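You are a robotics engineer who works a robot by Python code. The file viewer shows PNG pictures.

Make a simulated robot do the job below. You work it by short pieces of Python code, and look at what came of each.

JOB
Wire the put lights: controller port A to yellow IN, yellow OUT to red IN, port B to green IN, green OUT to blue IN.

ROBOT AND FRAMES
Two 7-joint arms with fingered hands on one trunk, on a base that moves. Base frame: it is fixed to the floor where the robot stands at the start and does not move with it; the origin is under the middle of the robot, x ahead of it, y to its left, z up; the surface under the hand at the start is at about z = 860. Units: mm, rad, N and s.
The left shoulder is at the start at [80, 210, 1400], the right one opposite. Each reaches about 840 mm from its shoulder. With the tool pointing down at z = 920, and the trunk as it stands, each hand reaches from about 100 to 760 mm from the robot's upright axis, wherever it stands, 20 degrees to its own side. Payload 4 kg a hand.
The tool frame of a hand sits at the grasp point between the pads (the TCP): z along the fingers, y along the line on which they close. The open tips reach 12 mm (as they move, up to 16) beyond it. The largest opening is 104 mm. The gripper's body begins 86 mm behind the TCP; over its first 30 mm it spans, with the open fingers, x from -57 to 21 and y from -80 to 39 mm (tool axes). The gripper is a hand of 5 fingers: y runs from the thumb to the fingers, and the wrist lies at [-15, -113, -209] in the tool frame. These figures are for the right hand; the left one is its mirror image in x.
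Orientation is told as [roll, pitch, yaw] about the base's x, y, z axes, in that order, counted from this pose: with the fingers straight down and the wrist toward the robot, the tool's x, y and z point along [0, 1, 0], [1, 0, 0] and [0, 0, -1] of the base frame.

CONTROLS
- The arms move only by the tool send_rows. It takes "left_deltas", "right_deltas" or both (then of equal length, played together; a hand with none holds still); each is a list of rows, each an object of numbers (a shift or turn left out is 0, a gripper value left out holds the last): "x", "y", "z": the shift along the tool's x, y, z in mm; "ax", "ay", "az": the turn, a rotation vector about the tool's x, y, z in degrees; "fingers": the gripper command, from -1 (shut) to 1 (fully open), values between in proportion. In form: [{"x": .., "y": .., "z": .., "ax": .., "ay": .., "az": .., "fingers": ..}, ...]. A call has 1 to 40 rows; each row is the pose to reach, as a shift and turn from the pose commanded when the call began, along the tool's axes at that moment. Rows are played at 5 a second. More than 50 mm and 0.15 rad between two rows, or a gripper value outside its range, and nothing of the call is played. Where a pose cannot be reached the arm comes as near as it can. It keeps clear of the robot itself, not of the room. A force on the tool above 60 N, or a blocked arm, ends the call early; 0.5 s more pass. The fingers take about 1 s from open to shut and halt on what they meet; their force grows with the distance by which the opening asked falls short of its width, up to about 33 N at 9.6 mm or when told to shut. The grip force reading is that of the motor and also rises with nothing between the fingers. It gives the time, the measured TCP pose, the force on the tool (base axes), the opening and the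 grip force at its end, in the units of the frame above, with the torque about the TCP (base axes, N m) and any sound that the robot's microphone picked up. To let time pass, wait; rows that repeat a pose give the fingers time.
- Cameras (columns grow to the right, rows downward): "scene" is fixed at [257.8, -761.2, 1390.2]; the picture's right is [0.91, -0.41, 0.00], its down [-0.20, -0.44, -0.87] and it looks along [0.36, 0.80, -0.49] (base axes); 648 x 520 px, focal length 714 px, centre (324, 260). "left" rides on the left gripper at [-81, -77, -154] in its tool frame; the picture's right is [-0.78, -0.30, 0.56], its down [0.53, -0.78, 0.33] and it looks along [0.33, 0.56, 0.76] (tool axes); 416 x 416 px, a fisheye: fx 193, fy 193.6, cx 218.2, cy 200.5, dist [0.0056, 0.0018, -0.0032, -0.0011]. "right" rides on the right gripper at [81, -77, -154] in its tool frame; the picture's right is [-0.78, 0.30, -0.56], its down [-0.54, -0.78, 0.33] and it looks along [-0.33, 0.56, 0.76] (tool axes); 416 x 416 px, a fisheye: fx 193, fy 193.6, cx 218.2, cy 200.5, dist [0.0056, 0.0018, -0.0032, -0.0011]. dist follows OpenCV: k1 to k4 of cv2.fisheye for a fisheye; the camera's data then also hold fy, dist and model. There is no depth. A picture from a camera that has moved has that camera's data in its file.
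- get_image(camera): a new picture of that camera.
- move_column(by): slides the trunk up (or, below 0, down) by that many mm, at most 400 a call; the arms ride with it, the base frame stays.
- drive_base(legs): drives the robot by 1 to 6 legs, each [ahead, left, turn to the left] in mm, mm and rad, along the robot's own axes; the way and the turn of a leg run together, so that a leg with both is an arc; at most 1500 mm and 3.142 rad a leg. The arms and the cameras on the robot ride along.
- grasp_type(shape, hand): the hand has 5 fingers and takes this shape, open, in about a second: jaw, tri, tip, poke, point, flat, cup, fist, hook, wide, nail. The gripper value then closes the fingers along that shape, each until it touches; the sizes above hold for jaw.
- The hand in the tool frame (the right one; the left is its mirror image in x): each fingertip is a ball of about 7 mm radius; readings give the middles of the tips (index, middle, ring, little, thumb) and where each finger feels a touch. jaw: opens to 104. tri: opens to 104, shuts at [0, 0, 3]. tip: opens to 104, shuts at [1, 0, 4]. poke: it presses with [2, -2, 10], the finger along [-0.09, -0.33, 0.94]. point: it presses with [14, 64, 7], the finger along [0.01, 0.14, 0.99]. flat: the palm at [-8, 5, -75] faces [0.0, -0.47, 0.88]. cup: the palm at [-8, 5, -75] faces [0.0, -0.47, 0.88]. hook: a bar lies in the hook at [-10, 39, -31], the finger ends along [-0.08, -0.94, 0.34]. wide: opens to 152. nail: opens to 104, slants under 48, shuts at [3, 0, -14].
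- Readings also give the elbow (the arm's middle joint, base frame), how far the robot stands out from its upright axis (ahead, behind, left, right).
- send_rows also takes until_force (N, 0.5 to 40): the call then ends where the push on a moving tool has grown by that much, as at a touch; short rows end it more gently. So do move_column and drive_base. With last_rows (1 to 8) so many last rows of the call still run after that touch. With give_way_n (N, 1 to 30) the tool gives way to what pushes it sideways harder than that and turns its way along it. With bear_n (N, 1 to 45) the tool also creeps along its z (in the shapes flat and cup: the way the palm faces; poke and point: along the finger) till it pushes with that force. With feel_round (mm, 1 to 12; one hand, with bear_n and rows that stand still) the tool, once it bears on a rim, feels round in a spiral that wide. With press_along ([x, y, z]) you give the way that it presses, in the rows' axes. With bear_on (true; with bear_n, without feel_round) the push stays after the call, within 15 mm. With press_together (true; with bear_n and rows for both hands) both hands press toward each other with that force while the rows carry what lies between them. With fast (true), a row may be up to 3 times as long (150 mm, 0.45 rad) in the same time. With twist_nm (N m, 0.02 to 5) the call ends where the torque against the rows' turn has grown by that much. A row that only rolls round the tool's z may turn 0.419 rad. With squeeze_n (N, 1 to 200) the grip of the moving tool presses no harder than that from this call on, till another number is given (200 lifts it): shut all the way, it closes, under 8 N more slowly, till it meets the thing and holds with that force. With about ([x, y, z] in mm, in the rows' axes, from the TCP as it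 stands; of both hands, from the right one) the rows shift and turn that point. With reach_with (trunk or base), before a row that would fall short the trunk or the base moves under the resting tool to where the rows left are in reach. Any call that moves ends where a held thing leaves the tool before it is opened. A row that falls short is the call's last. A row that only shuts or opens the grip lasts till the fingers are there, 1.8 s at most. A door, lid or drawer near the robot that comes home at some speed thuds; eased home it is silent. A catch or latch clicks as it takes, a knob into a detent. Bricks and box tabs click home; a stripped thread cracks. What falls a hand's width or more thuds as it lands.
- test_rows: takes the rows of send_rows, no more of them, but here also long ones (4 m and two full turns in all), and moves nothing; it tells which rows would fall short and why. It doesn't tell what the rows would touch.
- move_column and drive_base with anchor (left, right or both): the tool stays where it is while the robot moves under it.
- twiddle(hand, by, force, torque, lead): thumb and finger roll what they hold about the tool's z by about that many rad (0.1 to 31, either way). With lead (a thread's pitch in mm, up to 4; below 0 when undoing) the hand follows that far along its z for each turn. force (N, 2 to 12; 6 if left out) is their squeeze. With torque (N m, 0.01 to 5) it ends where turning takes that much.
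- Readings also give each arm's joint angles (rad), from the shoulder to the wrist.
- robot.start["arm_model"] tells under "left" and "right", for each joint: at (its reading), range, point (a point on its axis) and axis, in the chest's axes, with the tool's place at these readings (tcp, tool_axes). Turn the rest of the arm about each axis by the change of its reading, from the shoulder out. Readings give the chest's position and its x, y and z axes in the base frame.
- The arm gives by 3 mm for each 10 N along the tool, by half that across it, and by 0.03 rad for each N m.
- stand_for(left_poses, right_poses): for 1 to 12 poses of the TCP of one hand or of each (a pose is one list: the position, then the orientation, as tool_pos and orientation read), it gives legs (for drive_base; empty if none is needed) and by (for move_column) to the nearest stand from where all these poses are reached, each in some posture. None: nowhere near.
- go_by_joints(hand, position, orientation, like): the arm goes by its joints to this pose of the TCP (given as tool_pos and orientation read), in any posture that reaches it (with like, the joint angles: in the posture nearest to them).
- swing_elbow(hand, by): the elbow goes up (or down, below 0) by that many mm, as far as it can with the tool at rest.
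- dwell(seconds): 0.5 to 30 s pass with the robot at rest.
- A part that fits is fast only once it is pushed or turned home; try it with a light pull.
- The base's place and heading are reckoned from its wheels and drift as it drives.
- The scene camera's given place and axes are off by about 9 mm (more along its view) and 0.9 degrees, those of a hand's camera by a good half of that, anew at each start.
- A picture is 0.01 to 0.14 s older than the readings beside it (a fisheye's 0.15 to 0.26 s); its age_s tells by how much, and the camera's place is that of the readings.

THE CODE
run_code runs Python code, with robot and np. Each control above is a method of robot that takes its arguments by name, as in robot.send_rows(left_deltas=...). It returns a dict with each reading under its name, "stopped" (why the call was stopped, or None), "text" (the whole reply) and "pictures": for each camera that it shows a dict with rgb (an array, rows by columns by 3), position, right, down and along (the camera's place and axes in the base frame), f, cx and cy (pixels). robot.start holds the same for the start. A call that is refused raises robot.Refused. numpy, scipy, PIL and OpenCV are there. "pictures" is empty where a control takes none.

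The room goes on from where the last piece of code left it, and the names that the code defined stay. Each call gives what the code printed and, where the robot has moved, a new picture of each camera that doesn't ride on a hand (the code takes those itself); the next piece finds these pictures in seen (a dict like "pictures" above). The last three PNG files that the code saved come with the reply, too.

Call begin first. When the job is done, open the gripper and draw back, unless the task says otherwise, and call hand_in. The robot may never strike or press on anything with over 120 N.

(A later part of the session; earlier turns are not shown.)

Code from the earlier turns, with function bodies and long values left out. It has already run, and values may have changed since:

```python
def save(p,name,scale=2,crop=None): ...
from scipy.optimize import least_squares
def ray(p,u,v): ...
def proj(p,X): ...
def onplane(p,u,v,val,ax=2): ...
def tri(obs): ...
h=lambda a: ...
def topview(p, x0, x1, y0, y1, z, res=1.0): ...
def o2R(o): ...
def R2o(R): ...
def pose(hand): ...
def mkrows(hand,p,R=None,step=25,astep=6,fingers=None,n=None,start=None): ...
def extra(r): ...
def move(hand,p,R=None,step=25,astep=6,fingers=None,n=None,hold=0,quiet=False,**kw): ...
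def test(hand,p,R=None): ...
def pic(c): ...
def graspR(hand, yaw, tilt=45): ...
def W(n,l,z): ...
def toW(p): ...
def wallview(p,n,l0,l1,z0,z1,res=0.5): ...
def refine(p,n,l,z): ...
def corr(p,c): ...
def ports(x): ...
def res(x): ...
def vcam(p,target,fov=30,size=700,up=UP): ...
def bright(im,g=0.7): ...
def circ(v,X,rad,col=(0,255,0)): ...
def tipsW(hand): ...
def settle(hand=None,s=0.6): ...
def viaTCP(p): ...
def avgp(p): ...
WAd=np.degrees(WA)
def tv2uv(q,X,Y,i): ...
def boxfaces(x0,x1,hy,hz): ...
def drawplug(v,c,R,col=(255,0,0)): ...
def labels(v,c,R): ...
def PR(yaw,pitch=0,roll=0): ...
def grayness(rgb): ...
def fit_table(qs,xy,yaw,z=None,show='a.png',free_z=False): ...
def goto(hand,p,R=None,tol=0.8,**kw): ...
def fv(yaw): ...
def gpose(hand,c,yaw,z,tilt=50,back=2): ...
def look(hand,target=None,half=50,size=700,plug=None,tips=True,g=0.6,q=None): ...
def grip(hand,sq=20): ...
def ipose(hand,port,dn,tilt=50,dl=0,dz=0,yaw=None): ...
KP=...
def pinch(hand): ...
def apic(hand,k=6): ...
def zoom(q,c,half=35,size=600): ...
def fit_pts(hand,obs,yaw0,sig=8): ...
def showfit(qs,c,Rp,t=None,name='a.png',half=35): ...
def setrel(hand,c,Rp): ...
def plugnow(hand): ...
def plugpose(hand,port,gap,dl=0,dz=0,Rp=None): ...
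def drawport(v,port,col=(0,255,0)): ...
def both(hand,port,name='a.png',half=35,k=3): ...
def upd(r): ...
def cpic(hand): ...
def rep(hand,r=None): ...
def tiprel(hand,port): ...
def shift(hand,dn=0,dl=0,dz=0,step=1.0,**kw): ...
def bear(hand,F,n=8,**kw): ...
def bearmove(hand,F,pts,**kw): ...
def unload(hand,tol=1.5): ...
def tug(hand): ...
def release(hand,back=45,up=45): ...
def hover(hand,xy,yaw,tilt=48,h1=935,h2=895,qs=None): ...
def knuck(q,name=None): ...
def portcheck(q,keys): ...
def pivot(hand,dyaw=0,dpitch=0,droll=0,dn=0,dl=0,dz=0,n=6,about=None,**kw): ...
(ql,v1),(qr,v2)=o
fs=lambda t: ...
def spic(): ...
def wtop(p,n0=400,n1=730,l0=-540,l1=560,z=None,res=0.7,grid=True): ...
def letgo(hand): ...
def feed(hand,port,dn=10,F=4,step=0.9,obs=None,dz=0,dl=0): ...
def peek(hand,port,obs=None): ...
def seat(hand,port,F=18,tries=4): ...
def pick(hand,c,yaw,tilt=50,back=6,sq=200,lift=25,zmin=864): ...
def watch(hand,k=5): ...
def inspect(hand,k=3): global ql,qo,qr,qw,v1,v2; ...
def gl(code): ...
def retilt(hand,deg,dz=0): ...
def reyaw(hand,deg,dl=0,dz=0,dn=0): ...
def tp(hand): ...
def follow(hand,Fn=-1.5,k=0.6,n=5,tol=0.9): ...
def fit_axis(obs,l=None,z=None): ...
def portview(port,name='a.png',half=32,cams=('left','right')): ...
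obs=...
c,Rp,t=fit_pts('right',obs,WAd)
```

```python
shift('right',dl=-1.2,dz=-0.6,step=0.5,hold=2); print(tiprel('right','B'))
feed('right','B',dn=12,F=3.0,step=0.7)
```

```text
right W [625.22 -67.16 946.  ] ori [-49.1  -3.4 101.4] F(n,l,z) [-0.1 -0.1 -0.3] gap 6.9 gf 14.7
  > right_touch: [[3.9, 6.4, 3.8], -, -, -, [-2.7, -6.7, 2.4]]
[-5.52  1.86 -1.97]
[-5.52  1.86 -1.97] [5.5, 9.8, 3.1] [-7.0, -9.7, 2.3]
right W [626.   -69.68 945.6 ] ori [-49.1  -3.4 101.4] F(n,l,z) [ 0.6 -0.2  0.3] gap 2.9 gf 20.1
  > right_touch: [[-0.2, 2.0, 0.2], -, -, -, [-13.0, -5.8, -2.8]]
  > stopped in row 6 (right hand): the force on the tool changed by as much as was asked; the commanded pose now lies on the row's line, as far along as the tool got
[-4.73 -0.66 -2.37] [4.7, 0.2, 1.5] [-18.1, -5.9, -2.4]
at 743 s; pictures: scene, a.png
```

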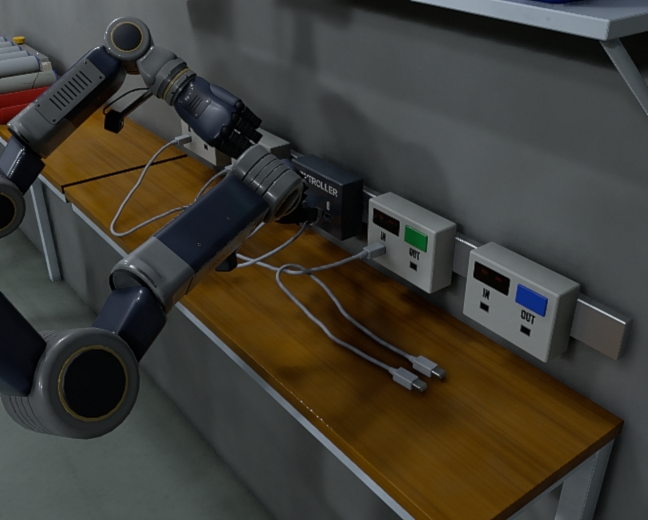

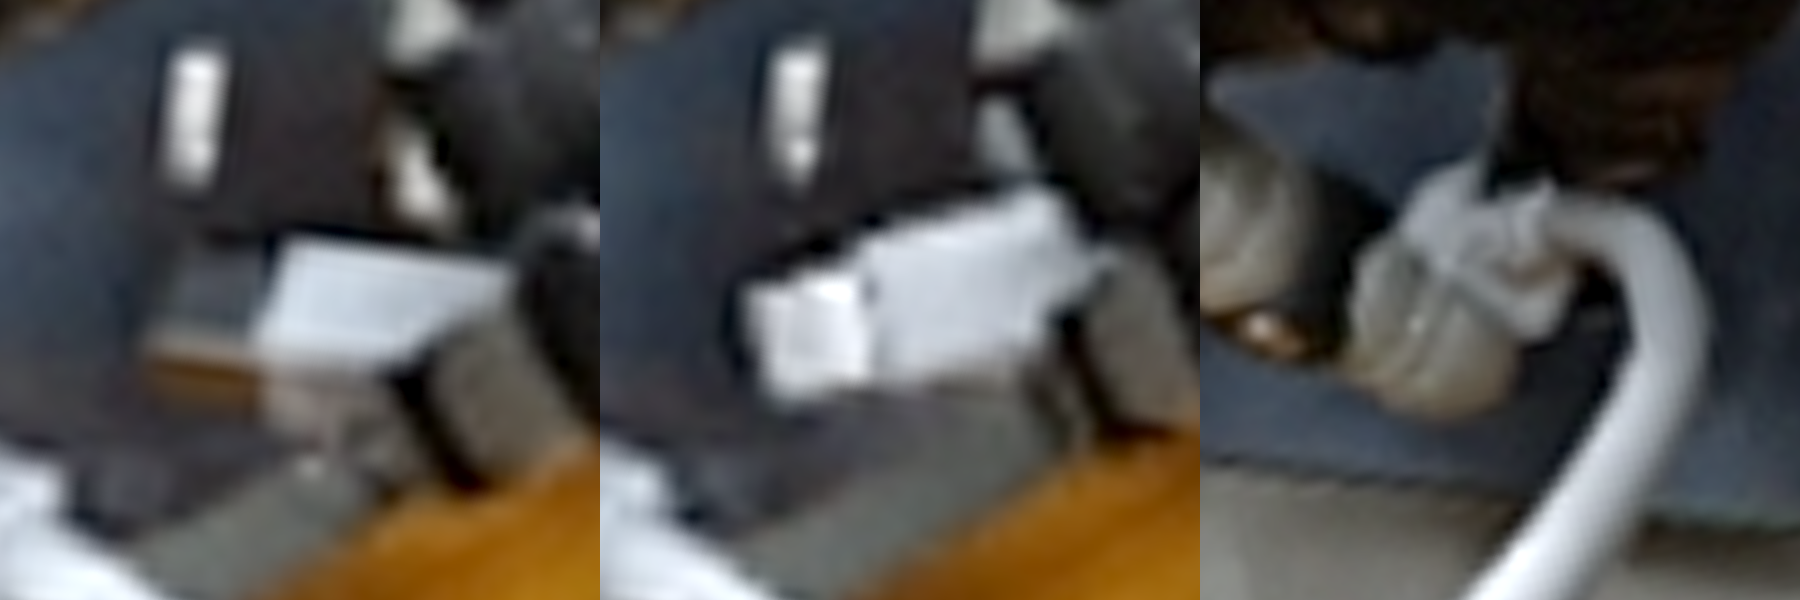

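```python
r=upd(robot.send_rows(right_deltas=mkrows('right',pose('right')[0]+W(-30,-5,0),step=8),squeeze_n=12)); rep('right'); extra(r); tp('right')
inspect('right',k=1)
```

```text
right W [595.54 -74.76 946.1 ] ori [-49.1  -3.4 101.4] F(n,l,z) [ 0.5 -0.4 -0.6] gap 0.7 gf 5.9
  > right_touch: [[0.6, 5.0, 4.5], -, -, -, [-8.0, -9.1, 3.2]]
tips [array([599. , -66.5, 941.3]), array([603.1, -87.8, 950. ])] [1.8, 8.0, 6.0] [-8.6, -12.7, 2.8]
right W [596.32 -75.16 946.4 ] ori [-49.1  -3.4 101.4] F(n,l,z) [ 0.5 -0.4 -0.6] gap 0.7 gf 5.9
[1.8, 8.0, 6.0] [-8.6, -12.7, 2.8]
at 744 s; pictures: scene, a.png
```

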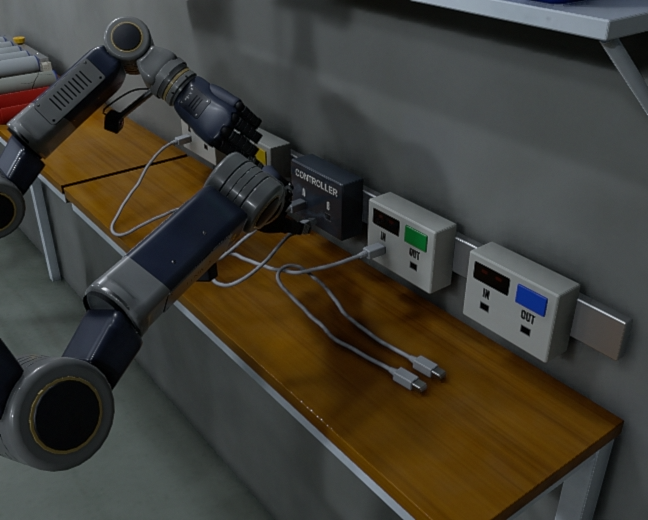

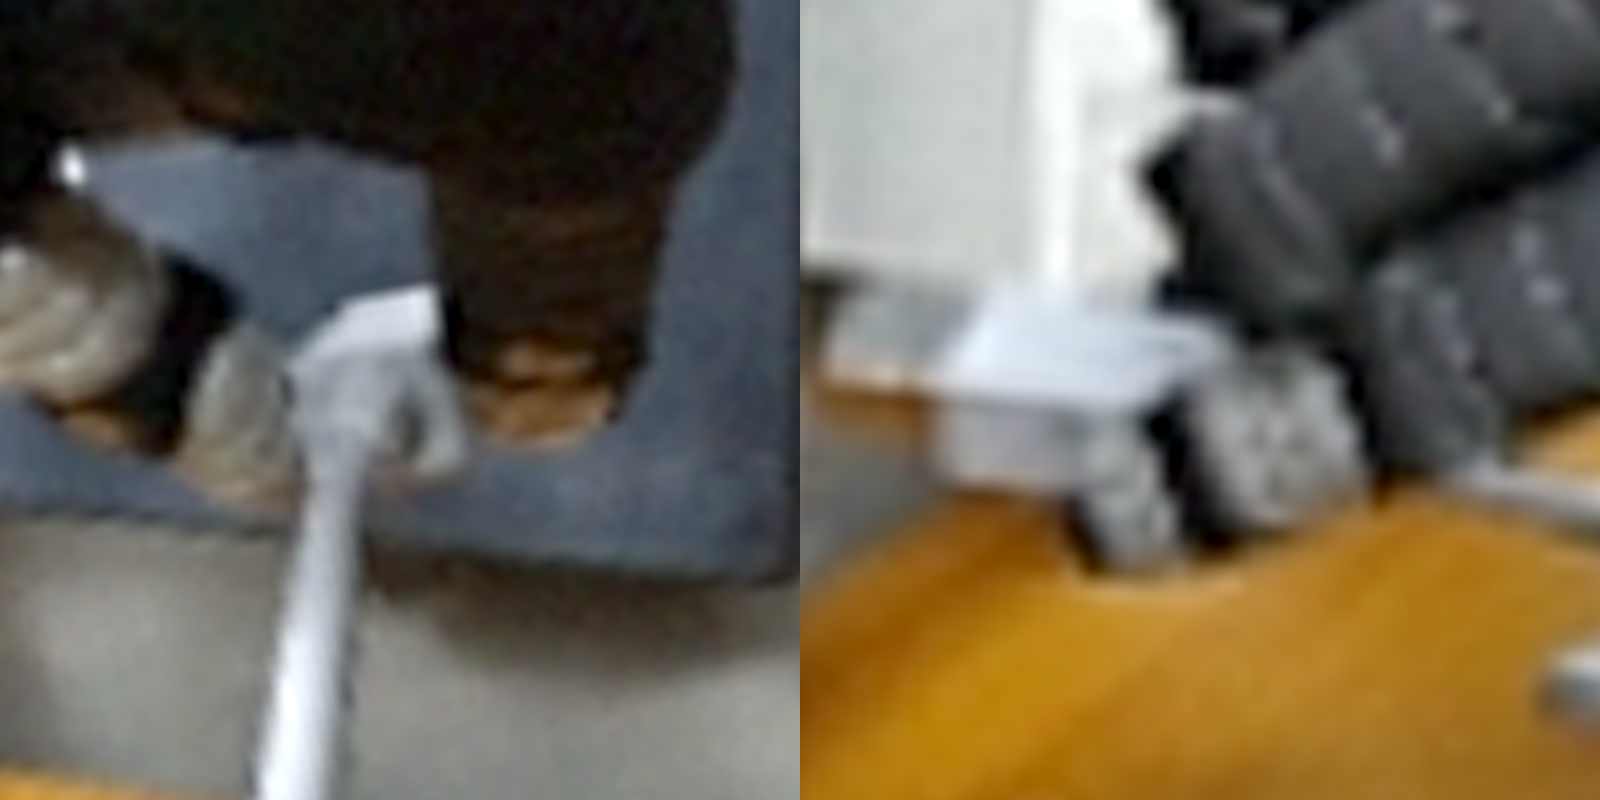

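```python
watch('right',6); inspect('right')
```

```text
744.7 [1.8, 8.0, 6.0] [-8.6, -12.7, 2.8] [-0.1, 4.5, 4.8] [-6.7, -8.1, 2.8] 5.5 0.8
745.2 [1.8, 8.0, 6.0] [-8.6, -12.7, 2.8] [-0.5, 5.2, 3.3] [-6.3, -7.5, 3.3] 5.4 0.8
745.7 [1.8, 8.0, 6.0] [-8.6, -12.7, 2.8] [-0.1, 5.1, 3.7] [-7.2, -8.1, 3.1] 6.1 0.8
746.2 [1.8, 8.0, 6.0] [-8.6, -12.7, 2.8] [-0.2, 4.4, 3.7] [-6.8, -7.9, 3.1] 5.6 0.8
746.7 [1.8, 8.0, 6.0] [-8.6, -12.7, 2.8] [-0.3, 4.5, 3.8] [-7.4, -8.0, 3.2] 5.6 0.8
747.2 [1.8, 8.0, 6.0] [-8.6, -12.7, 2.8] [-0.3, 5.2, 4.8] [-7.0, -8.7, 3.9] 5.7 0.8
right W [596.67 -75.05 946.51] ori [-49.1  -3.4 101.4] F(n,l,z) [-0.   0.3  0.1] gap 0.8 gf 5.7
[1.8, 8.0, 6.0] [-8.6, -12.7, 2.8]
at 747 s; pictures: scene, a.png
```

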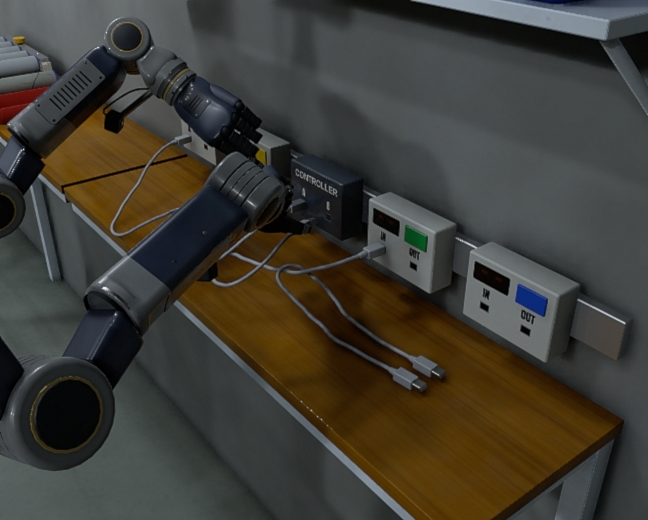

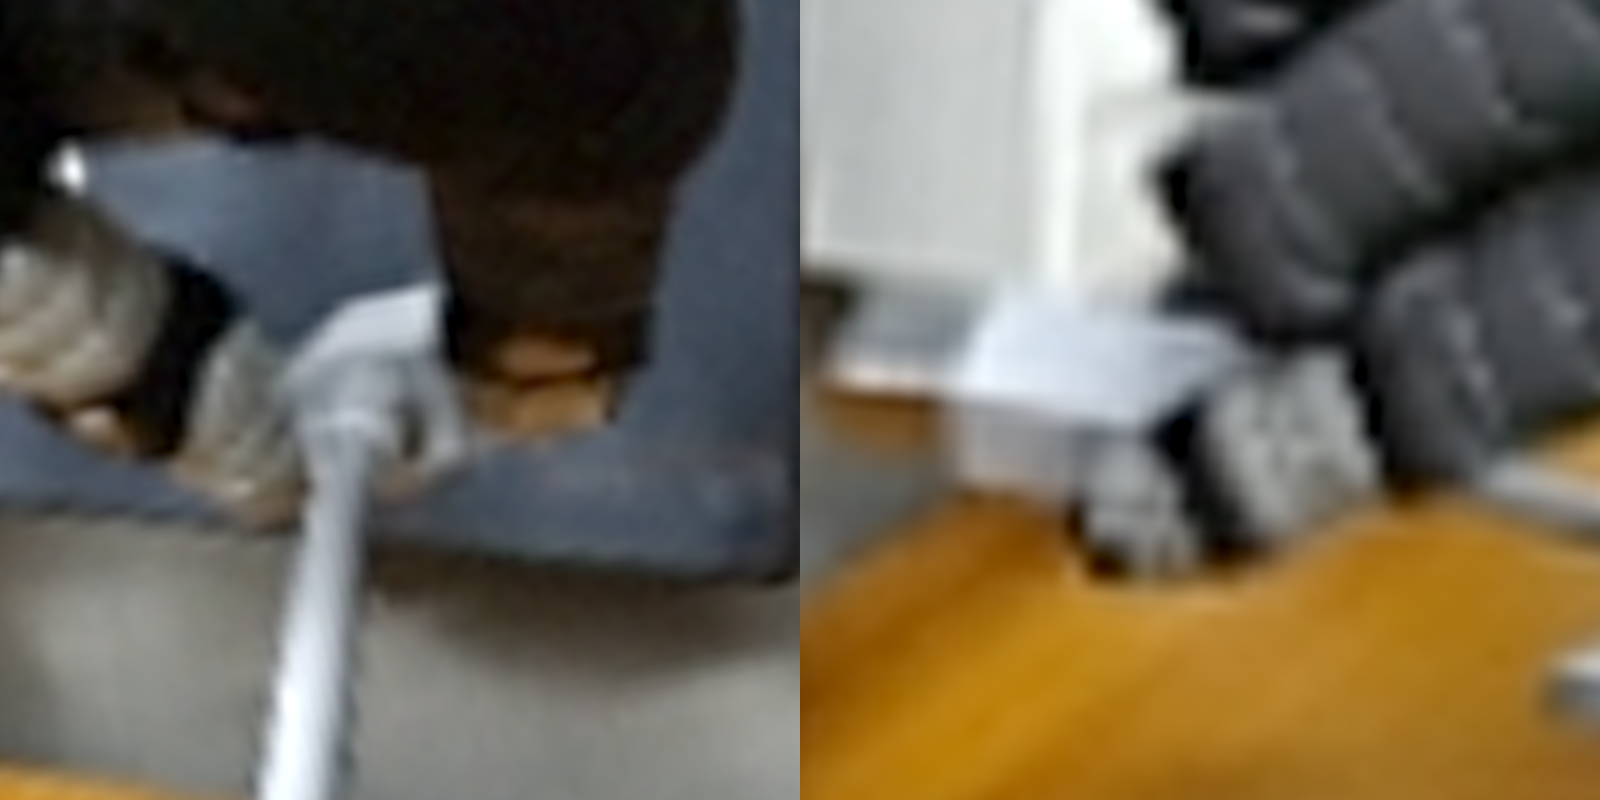

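```python
obs=[(v1,'rtl',(280,378)),(v1,'rtr',(425,335)),(v1,'rbr',(470,455)),(v1,'ftl',(345,302)),
     (v2,'ttl',(28,378)),(v2,'ttr',(78,298)),(v2,'ftl',(145,402)),(v2,'fbl',(165,488)),(v2,'ftr',(205,295)),(v2,'rtr',(455,325))]
def fit_pts2(hand,obs,x0,sig=8):
    pc=pinch(hand); vs=list({id(v):v for v,_,_ in obs}.values()); ti,tt=tipsW(hand); ax=(ti-tt)/np.linalg.norm(ti-tt)*(1 if hand=='right' else -1)
    def f(t):
        c=t[:3];R=PR(*t[3:6]); out=[]
        for v,k,uv in obs:
            i=[id(w) for w in vs].index(id(v))
            out+=list((proj(v,c+R@np.array(KP[k],float)+t[6+3*i:9+3*i])-uv)/sig)
        loc=R.T@(pc-c); a=R.T@ax
        out+=list(t[6:9]/0.7)+list((t[9:]-W(0.3,1.0,-0.5))/1.2)+[(loc[0]+4)/3,loc[1]/0.7,(loc[2]-1)/2,a[0]/0.1,a[2]/0.12,t[4]/25]
        return np.array(out)
    s=least_squares(f,np.r_[pc,x0,np.zeros(3*len(vs))],loss='soft_l1'); t=s.x
    print('c',toW(t[:3]),'ypr',t[3:6],'pinch in plug',PR(*t[3:6]).T@(pc-t[:3]),'shifts',t[6:],'cost',s.cost)
    print('res',(f(t)[:2*len(obs)]*sig).round(0))
    return t[:3],PR(*t[3:6]),t
c,Rp,t=fit_pts2('right',obs,[WAd+10,0,-22]); showfit([qo,qw],c,Rp,t); setrel('right',c,Rp)
pg,Rg=plugpose('right','B',25); print(test('right',pg,Rg)); print(toW(pg),'z',toW(Rg[:,2]),'cam',toW(pg+Rg@np.array([81,-77,-154.])),'wrist',toW(pg+Rg@np.array([-15,-113,-209.])))
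```

```text
c [608.19 -76.   946.01] ypr [ 22.55   2.04 -20.45] pinch in plug [-6.15 -0.42  0.13] shifts [-0.12  0.32  0.21  0.27  1.3  -1.35] cost 7.57046805440858
res [ -4.  -1.   1. -10.   5.   3.   2.  20.   1.   1.  -3.   1.   1. -11.  -2.   3.  -3.  -8.  25.   5.]
every row is in reach
right fingertips at the last pose, as now bent (base frame): [[601.0, 74.0, 943.0], [565.0, 43.0, 989.0], [573.0, 35.0, 1002.0], [579.0, 30.0, 1013.0], [608.0, 51.0, 943.0]]
[600.45 -64.99 945.34] z [ 0.73  0.14 -0.68] cam [ 420.27 -121.59  968.51] wrist [ 436.77 -201.37 1051.58]
at 747 s; pictures: scene, a.png
```

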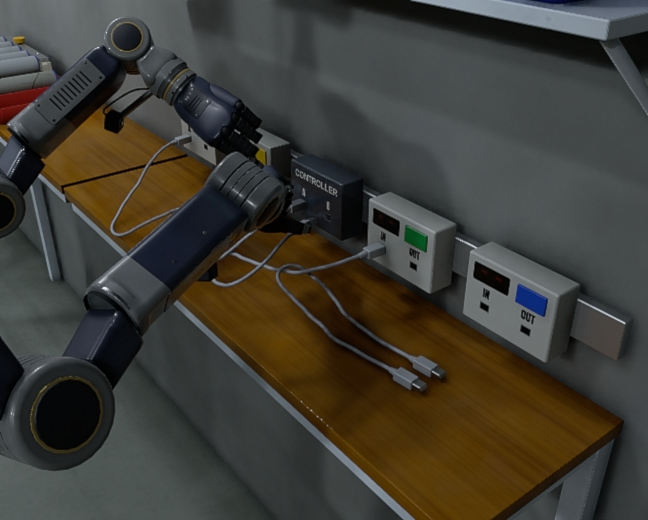

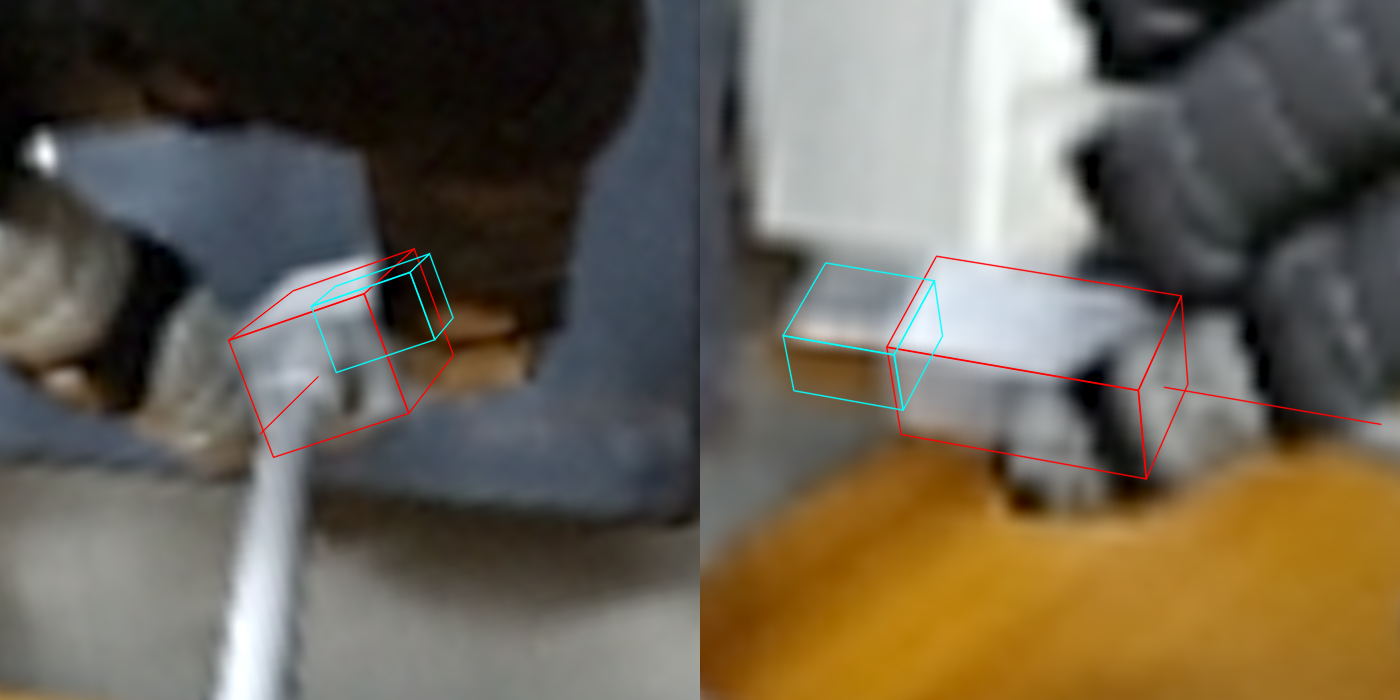

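```python
goto('right',pg,Rg,step=4,astep=2); tp('right')
goto('right',*plugpose('right','B',9,dz=-0.4),step=3); tp('right')
settle(); inspect('right',k=4)
```

```text
right W [600.58 -64.7  946.9 ] ori [-42.5 -23.3  89.5] F(n,l,z) [ 0.4 -0.6 -0.3] gap 0.8 gf 5.3
tips [array([605.3, -56. , 944.9]), array([605.7, -79.3, 945.3])] [1.8, 8.0, 6.0] [-8.6, -12.7, 2.8]
right W [615.97 -64.04 946.  ] ori [-42.8 -22.9  89.8] F(n,l,z) [-0.1  0.5  0. ] gap 0.8 gf 6.3
tips [array([620.7, -55.3, 943.9]), array([621.2, -78.7, 944.6])] [1.8, 8.0, 6.0] [-8.6, -12.7, 2.8]
right W [616.44 -64.   946.16] ori [-42.8 -22.9  89.7] F(n,l,z) [ 0.6 -0.1 -0.4] gap 0.8 gf 5.3
[1.8, 8.0, 6.0] [-8.6, -12.7, 2.8]
at 755 s; pictures: scene, a.png
```

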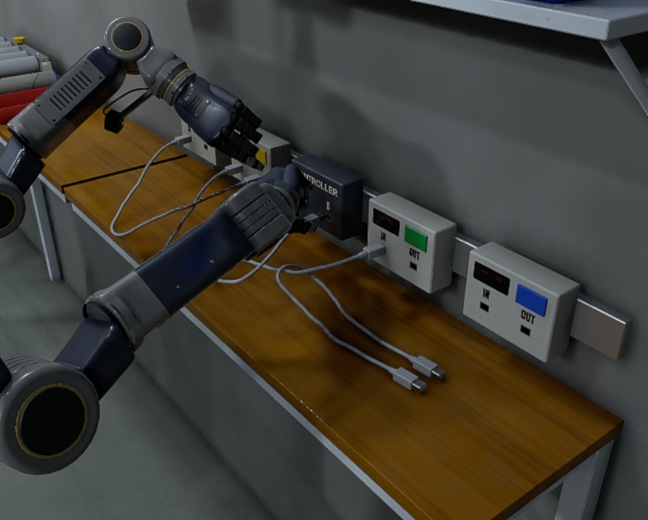

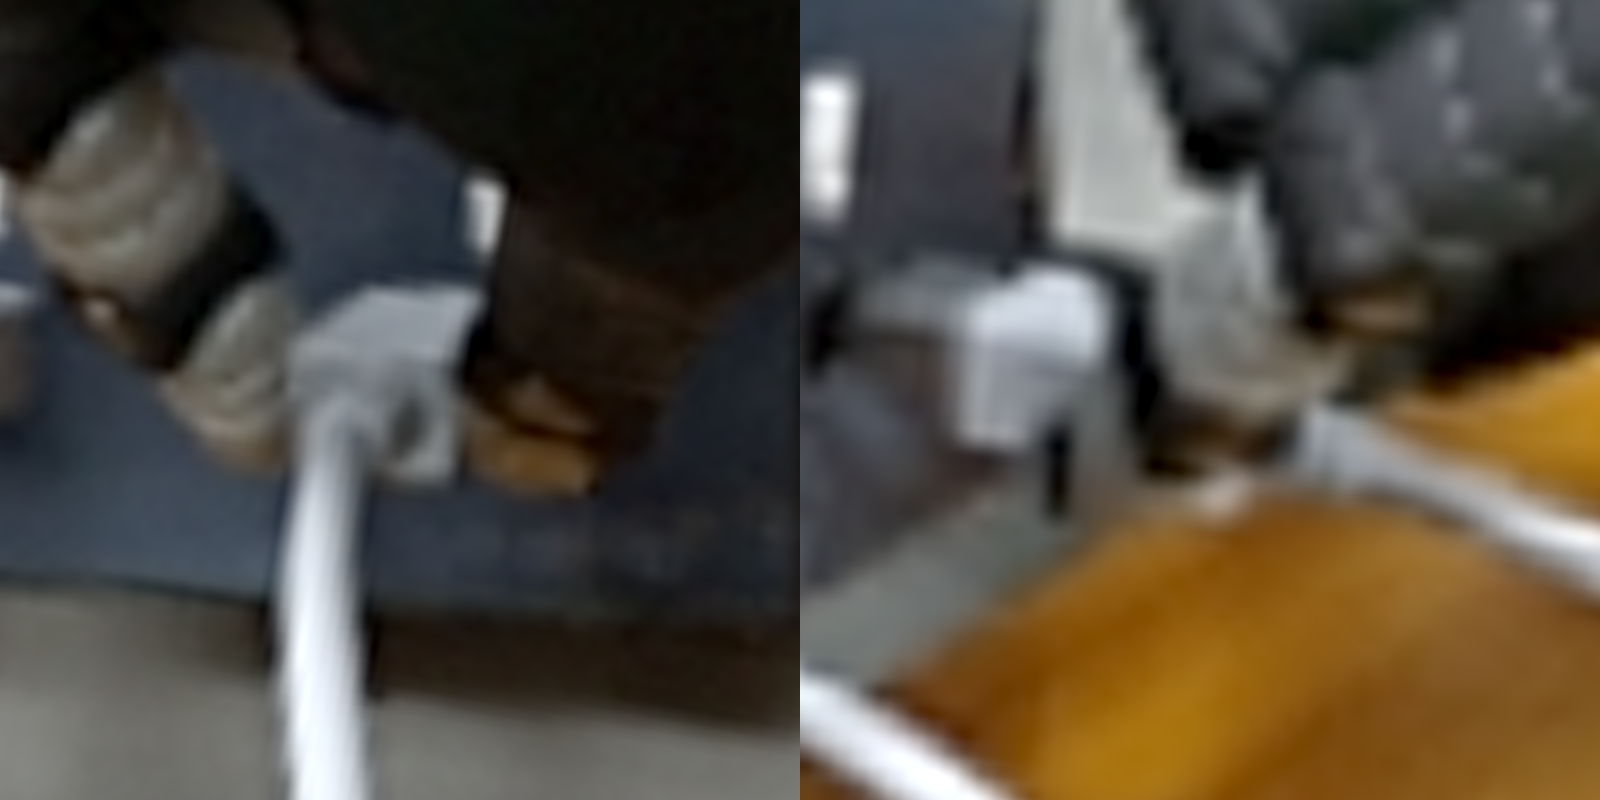

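```python
obs=[(v1,'rtl',(295,345)),(v1,'rtr',(452,352)),(v1,'rbr',(448,482)),(v1,'ftl',(365,287)),(v1,'ftr',(485,292)),
     (v2,'ttl',(50,305)),(v2,'ttr',(118,255)),(v2,'ftl',(158,315)),(v2,'fbl',(160,435)),(v2,'ftr',(238,258)),(v2,'rbl',(422,515))]
c,Rp,t=fit_pts2('right',obs,[WAd,0,0]); showfit([qo,qw],c,Rp,t); setrel('right',c,Rp); print(tiprel('right','B'))
```

```text
c [627.16 -65.86 945.22] ypr [18.09  5.   -1.11] pinch in plug [-5.89 -0.49 -0.31] shifts [-0.12  0.45 -0.01  0.28  1.13 -0.05] cost 5.382957663001363
res [ -4.  -0.   3.  -7.  11.   2. -16.   6.  10.  -0.   3.  -6.  -0.   3.   3.  -1.  -4.   2.   3.   2.  -5.   1.]
[-9.64  4.19  3.95]
at 755 s; pictures: a.png
```

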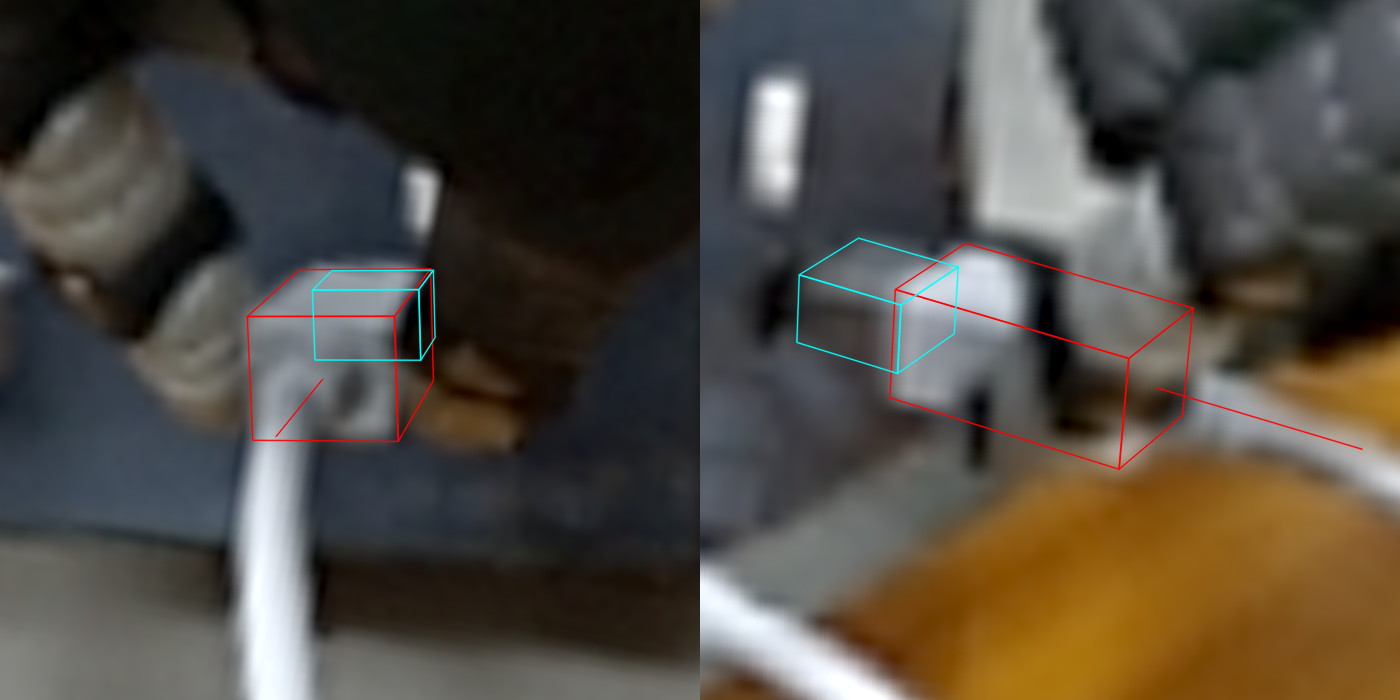

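```python
goto('right',*plugpose('right','B',6,dz=-0.8,Rp=PR(WAd+2,1,0)),step=2,astep=1.2); tp('right')
o=both('right','B')
```

```text
right W [620.15 -65.04 944.  ] ori [-38.4 -22.5  84.1] F(n,l,z) [ 0.7 -1.1  0.2] gap 0.8 gf 5.4
tips [array([625.5, -55.7, 941.7]), array([624.2, -80. , 942.1])] [2.1, 8.9, 6.2] [-8.6, -12.7, 2.8]
tip rel port (n,l,z) [-5.99  0.63 -0.72]
at 758 s; pictures: scene, a.png
```

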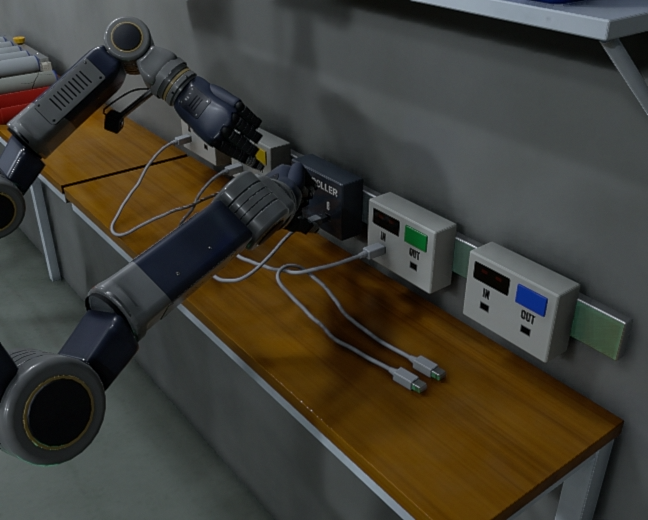

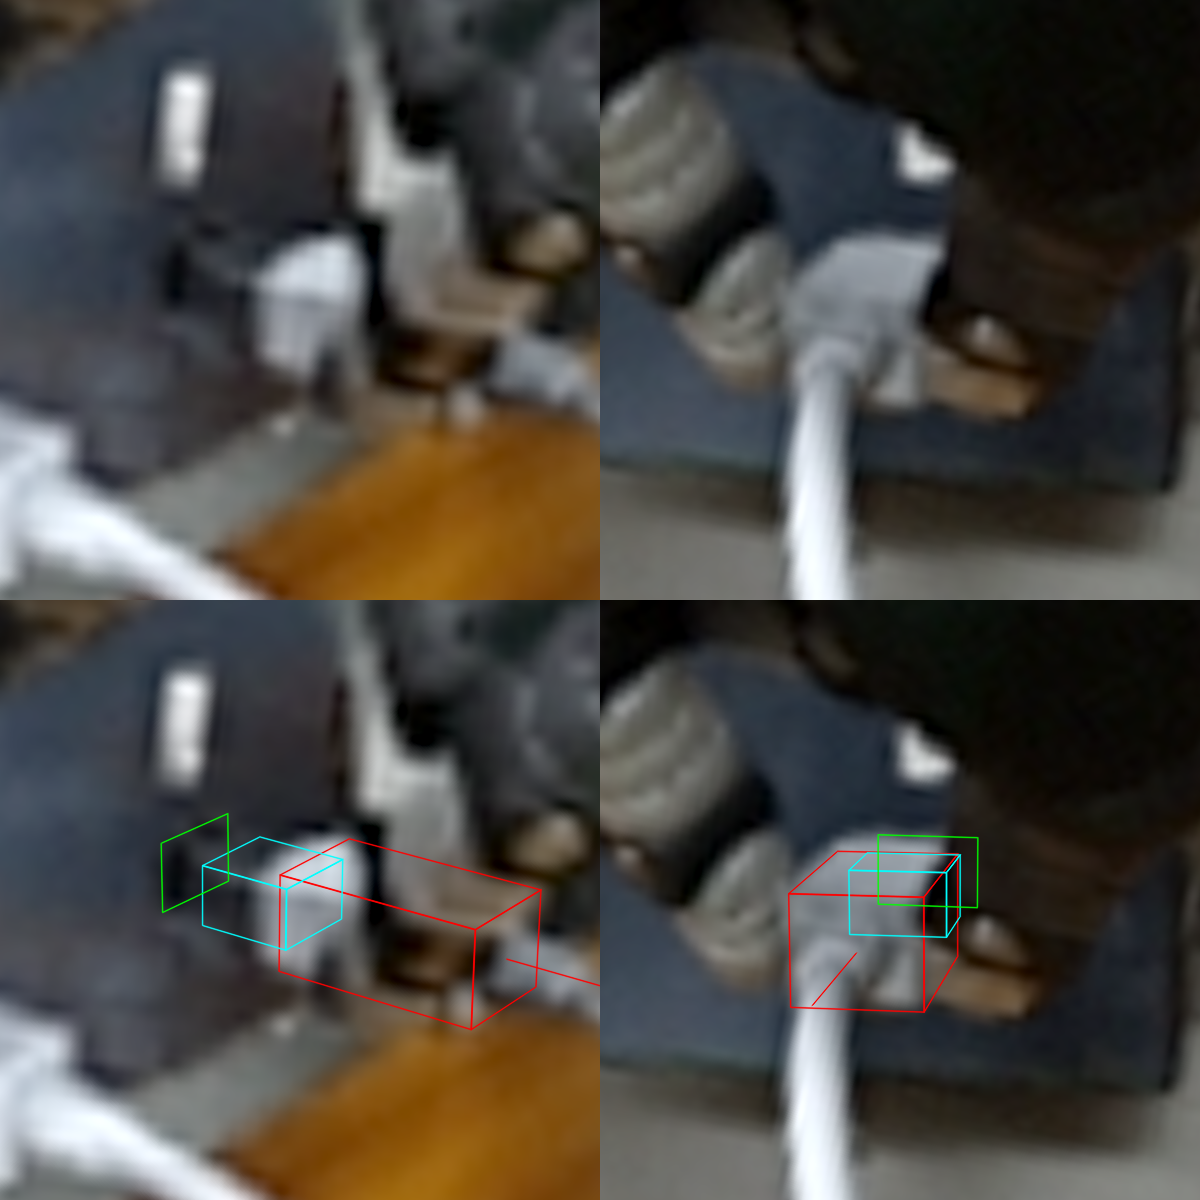

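```python
shift('right',dz=-1.2,dl=-0.5,dn=1,step=0.6,hold=2); print(tiprel('right','B')); tp('right')
feed('right','B',dn=10,F=2.2,step=0.7)
```

```text
right W [620.13 -63.71 942.6 ] ori [-38.4 -22.5  84.1] F(n,l,z) [-0.1 -0.5 -0.7] gap 0.8 gf 5.5
  > right_touch: [[0.6, 4.5, 5.6], -, -, -, [-7.5, -7.6, 3.3]]
[-5.99  2.06 -2.12]
tips [array([625.5, -54.3, 940.3]), array([624.2, -78.6, 940.7])] [2.1, 8.9, 6.2] [-8.6, -12.7, 2.8]
[-5.99  2.06 -2.12] [2.1, 8.9, 6.2] [-8.6, -12.7, 2.8]
right W [626.05 -66.62 942.9 ] ori [-38.3 -22.5  84.1] F(n,l,z) [-0.3  0.4 -1.3] gap 1.8 gf 7.5
  > right_touch: [[-0.3, 3.8, 4.3], -, -, -, [-7.5, -8.4, 3.2]]
  > stopped in row 9 (right hand): the force on the tool changed by as much as was asked; the commanded pose now lies on the row's line, as far along as the tool got
[-0.07 -0.84 -1.85] [2.2, 8.3, 4.4] [-10.2, -12.5, 3.5]
at 761 s; pictures: scene, a.png
```

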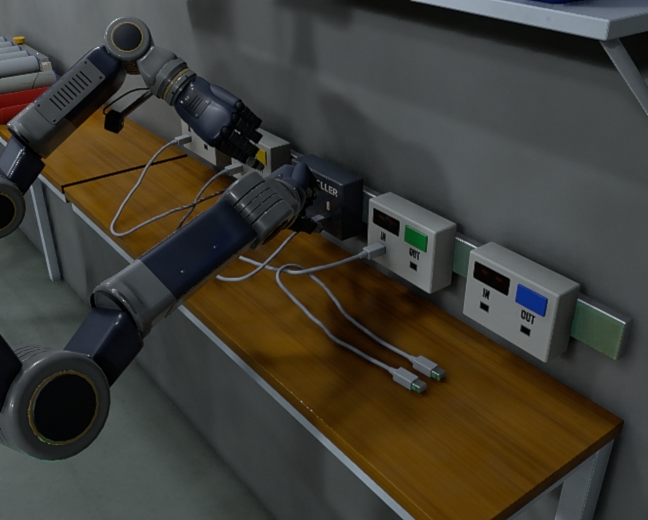

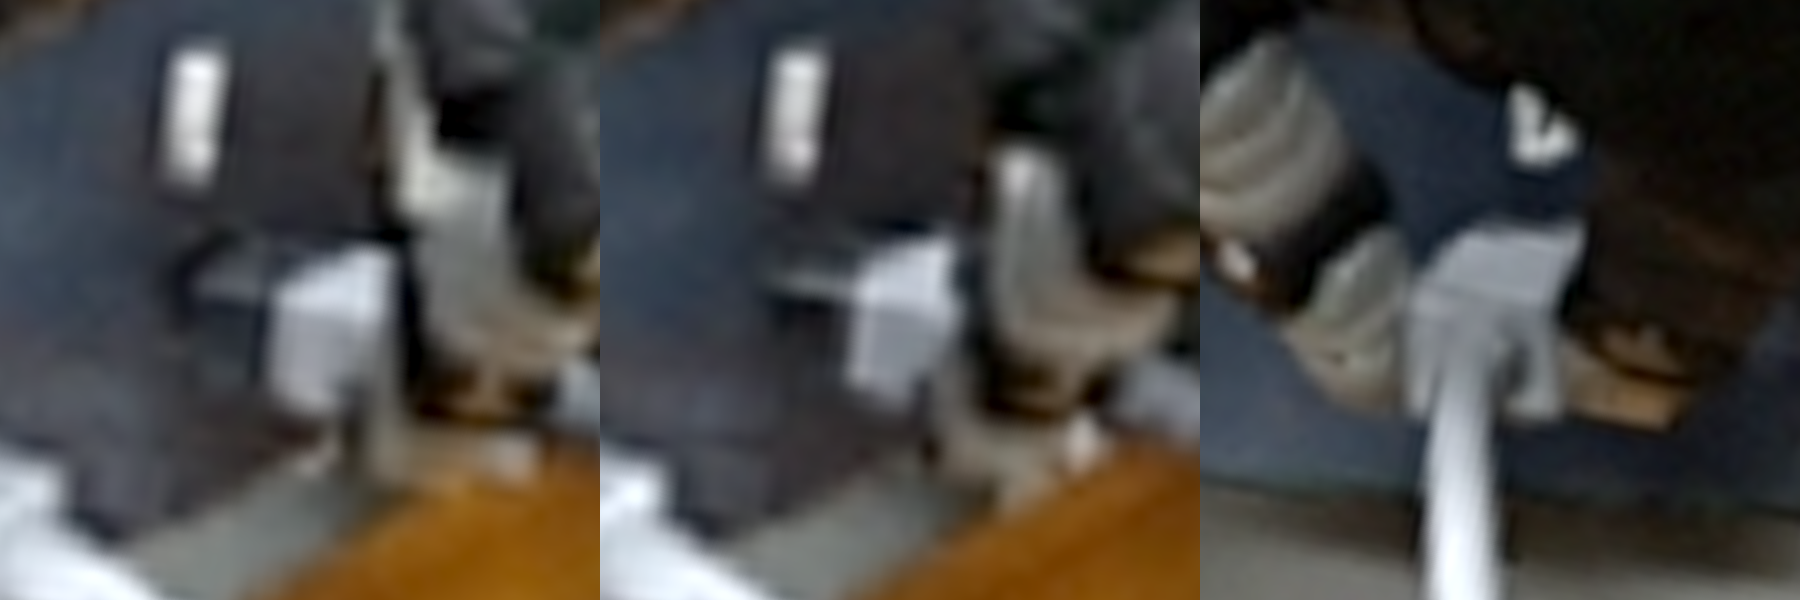

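```python
pts=[(0,0),(0.6,0),(0.6,0.6),(0,0.9),(-0.8,0.6),(-0.9,-0.3),(0,-0.9),(0.9,-0.5),(1.2,0.4),(0.5,0.6),(0.3,0.3)]
r=bearmove('right',3,pts); tp('right'); peek('right','B')
```

```text
right W [626.6  -66.44 942.5 ] ori [-38.  -22.6  83.9] F(n,l,z) [-4.5 -2.5 -0.7] gap 0.8 gf 12.1
  > right_touch: [[-0.6, 1.5, 3.4], -, -, -, [-12.0, -8.2, 2.0]]
tips [array([628.3, -61.7, 940.6]), array([634. , -85.4, 945. ])] [2.2, 3.9, 3.0] [-15.3, -13.5, 1.4]
[ 1.03 -0.02 -2.36] [2.2, 3.9, 3.0] [-15.3, -13.5, 1.4]
at 764 s; pictures: scene, a.png
```

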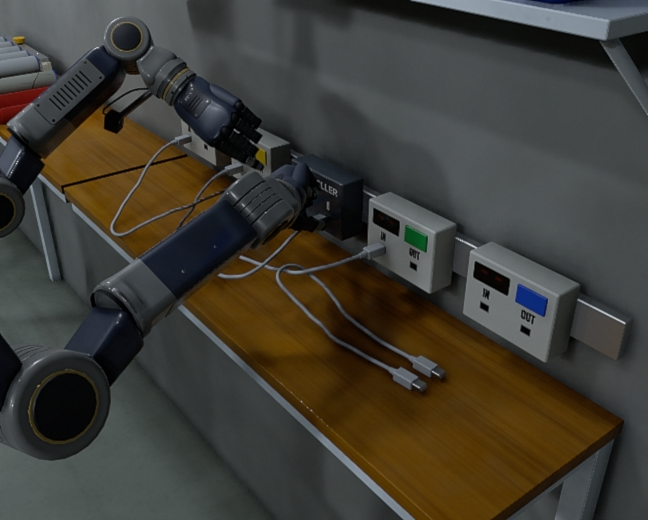

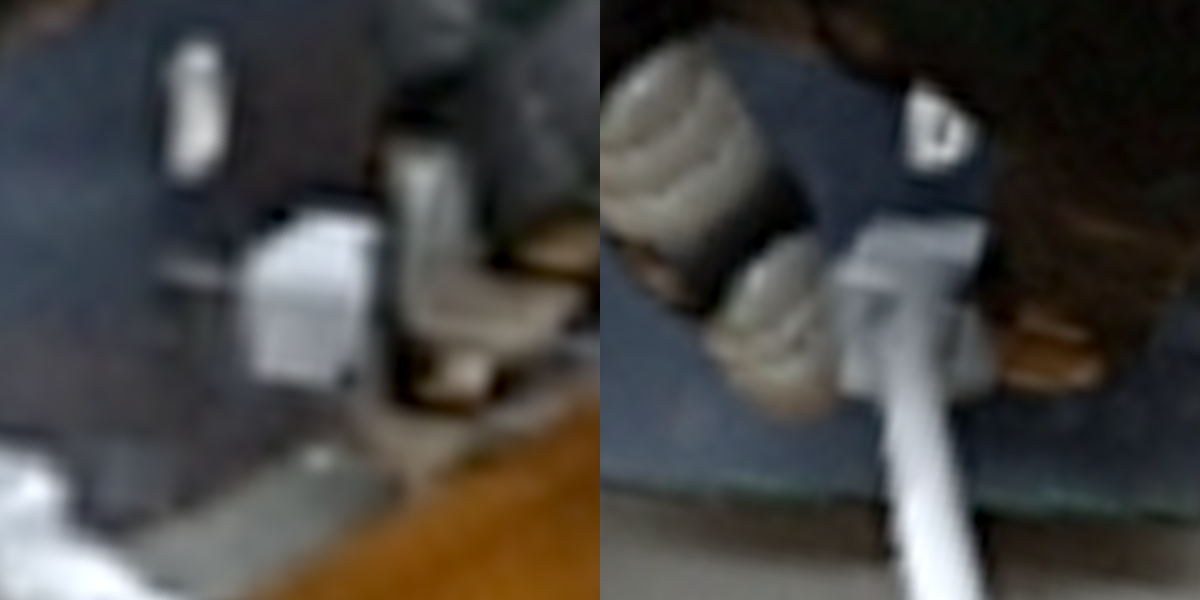

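```python
r=upd(robot.send_rows(right_deltas=[{'fingers':-1}]*4,squeeze_n=5)); rep('right'); tp('right')
r=settle(s=0.5); print(toW(r['right_mean force'])); inspect('right',k=4)
```

```text
right W [627.18 -63.29 943.1 ] ori [-38.  -22.3  84.2] F(n,l,z) [-2.2 -1.1 -1. ] gap 0.2 gf 5.1
tips [array([630.7, -55.2, 942.6]), array([633.1, -80.5, 943.5])] [1.7, 7.9, 3.5] [-12.2, -13.3, 2.1]
[-2.87  0.25 -0.14]
right W [627.04 -63.45 943.13] ori [-38.1 -22.3  84.2] F(n,l,z) [-3.1  0.2 -0.9] gap 0.1 gf 5.3
[1.7, 7.9, 3.5] [-12.2, -13.3, 2.1]
at 765 s; pictures: scene, a.png
```

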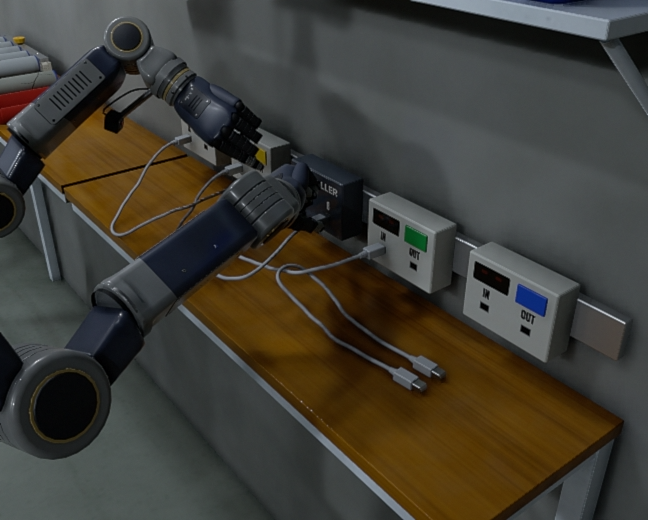

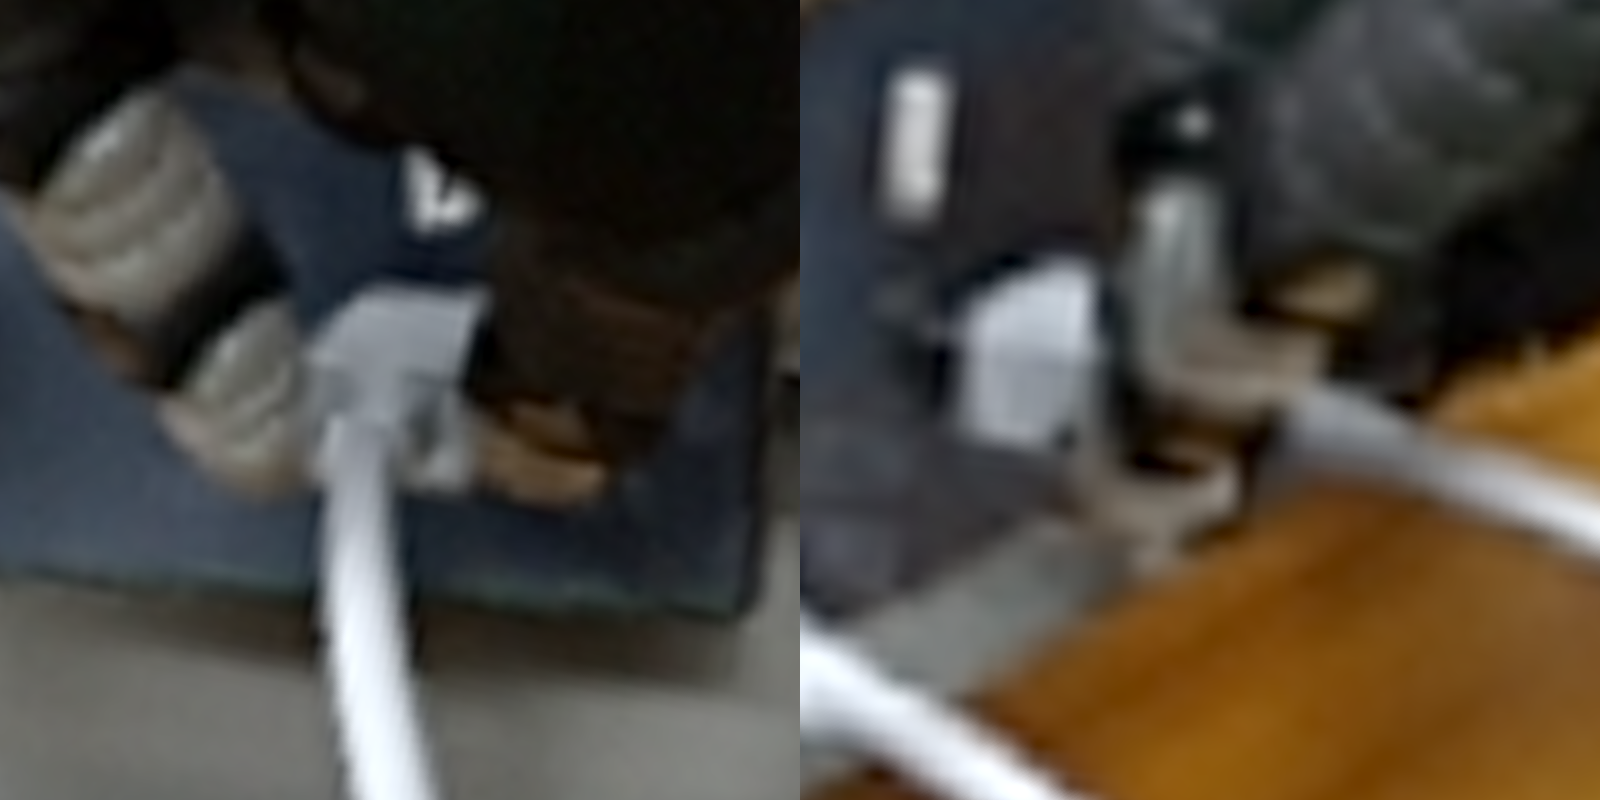

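```python
pts=[(0.3,0),(0.7,0),(1.0,0.3),(1.0,0.7),(0.5,0.5),(0.5,-0.4),(0.8,0),(0.8,0)]
r=bearmove('right',3.5,pts); tp('right'); inspect('right',k=4)
```

```text
right W [627.58 -64.29 942.9 ] ori [-38.  -22.3  84.2] F(n,l,z) [-3.2 -0.5 -0.1] gap 0.1 gf 5.4
  > right_touch: [[0.0, 3.2, 4.0], -, -, -, [-9.3, -9.0, 2.8]]
tips [array([631.1, -56.2, 942.4]), array([633.5, -81.5, 943.3])] [1.7, 7.9, 3.5] [-12.2, -13.3, 2.1]
right W [627.59 -63.52 943.26] ori [-38.2 -22.4  84.2] F(n,l,z) [-3.2 -0.5 -0.1] gap 0.1 gf 5.4
[1.7, 7.9, 3.5] [-12.2, -13.3, 2.1]
at 767 s; pictures: scene, a.png
```

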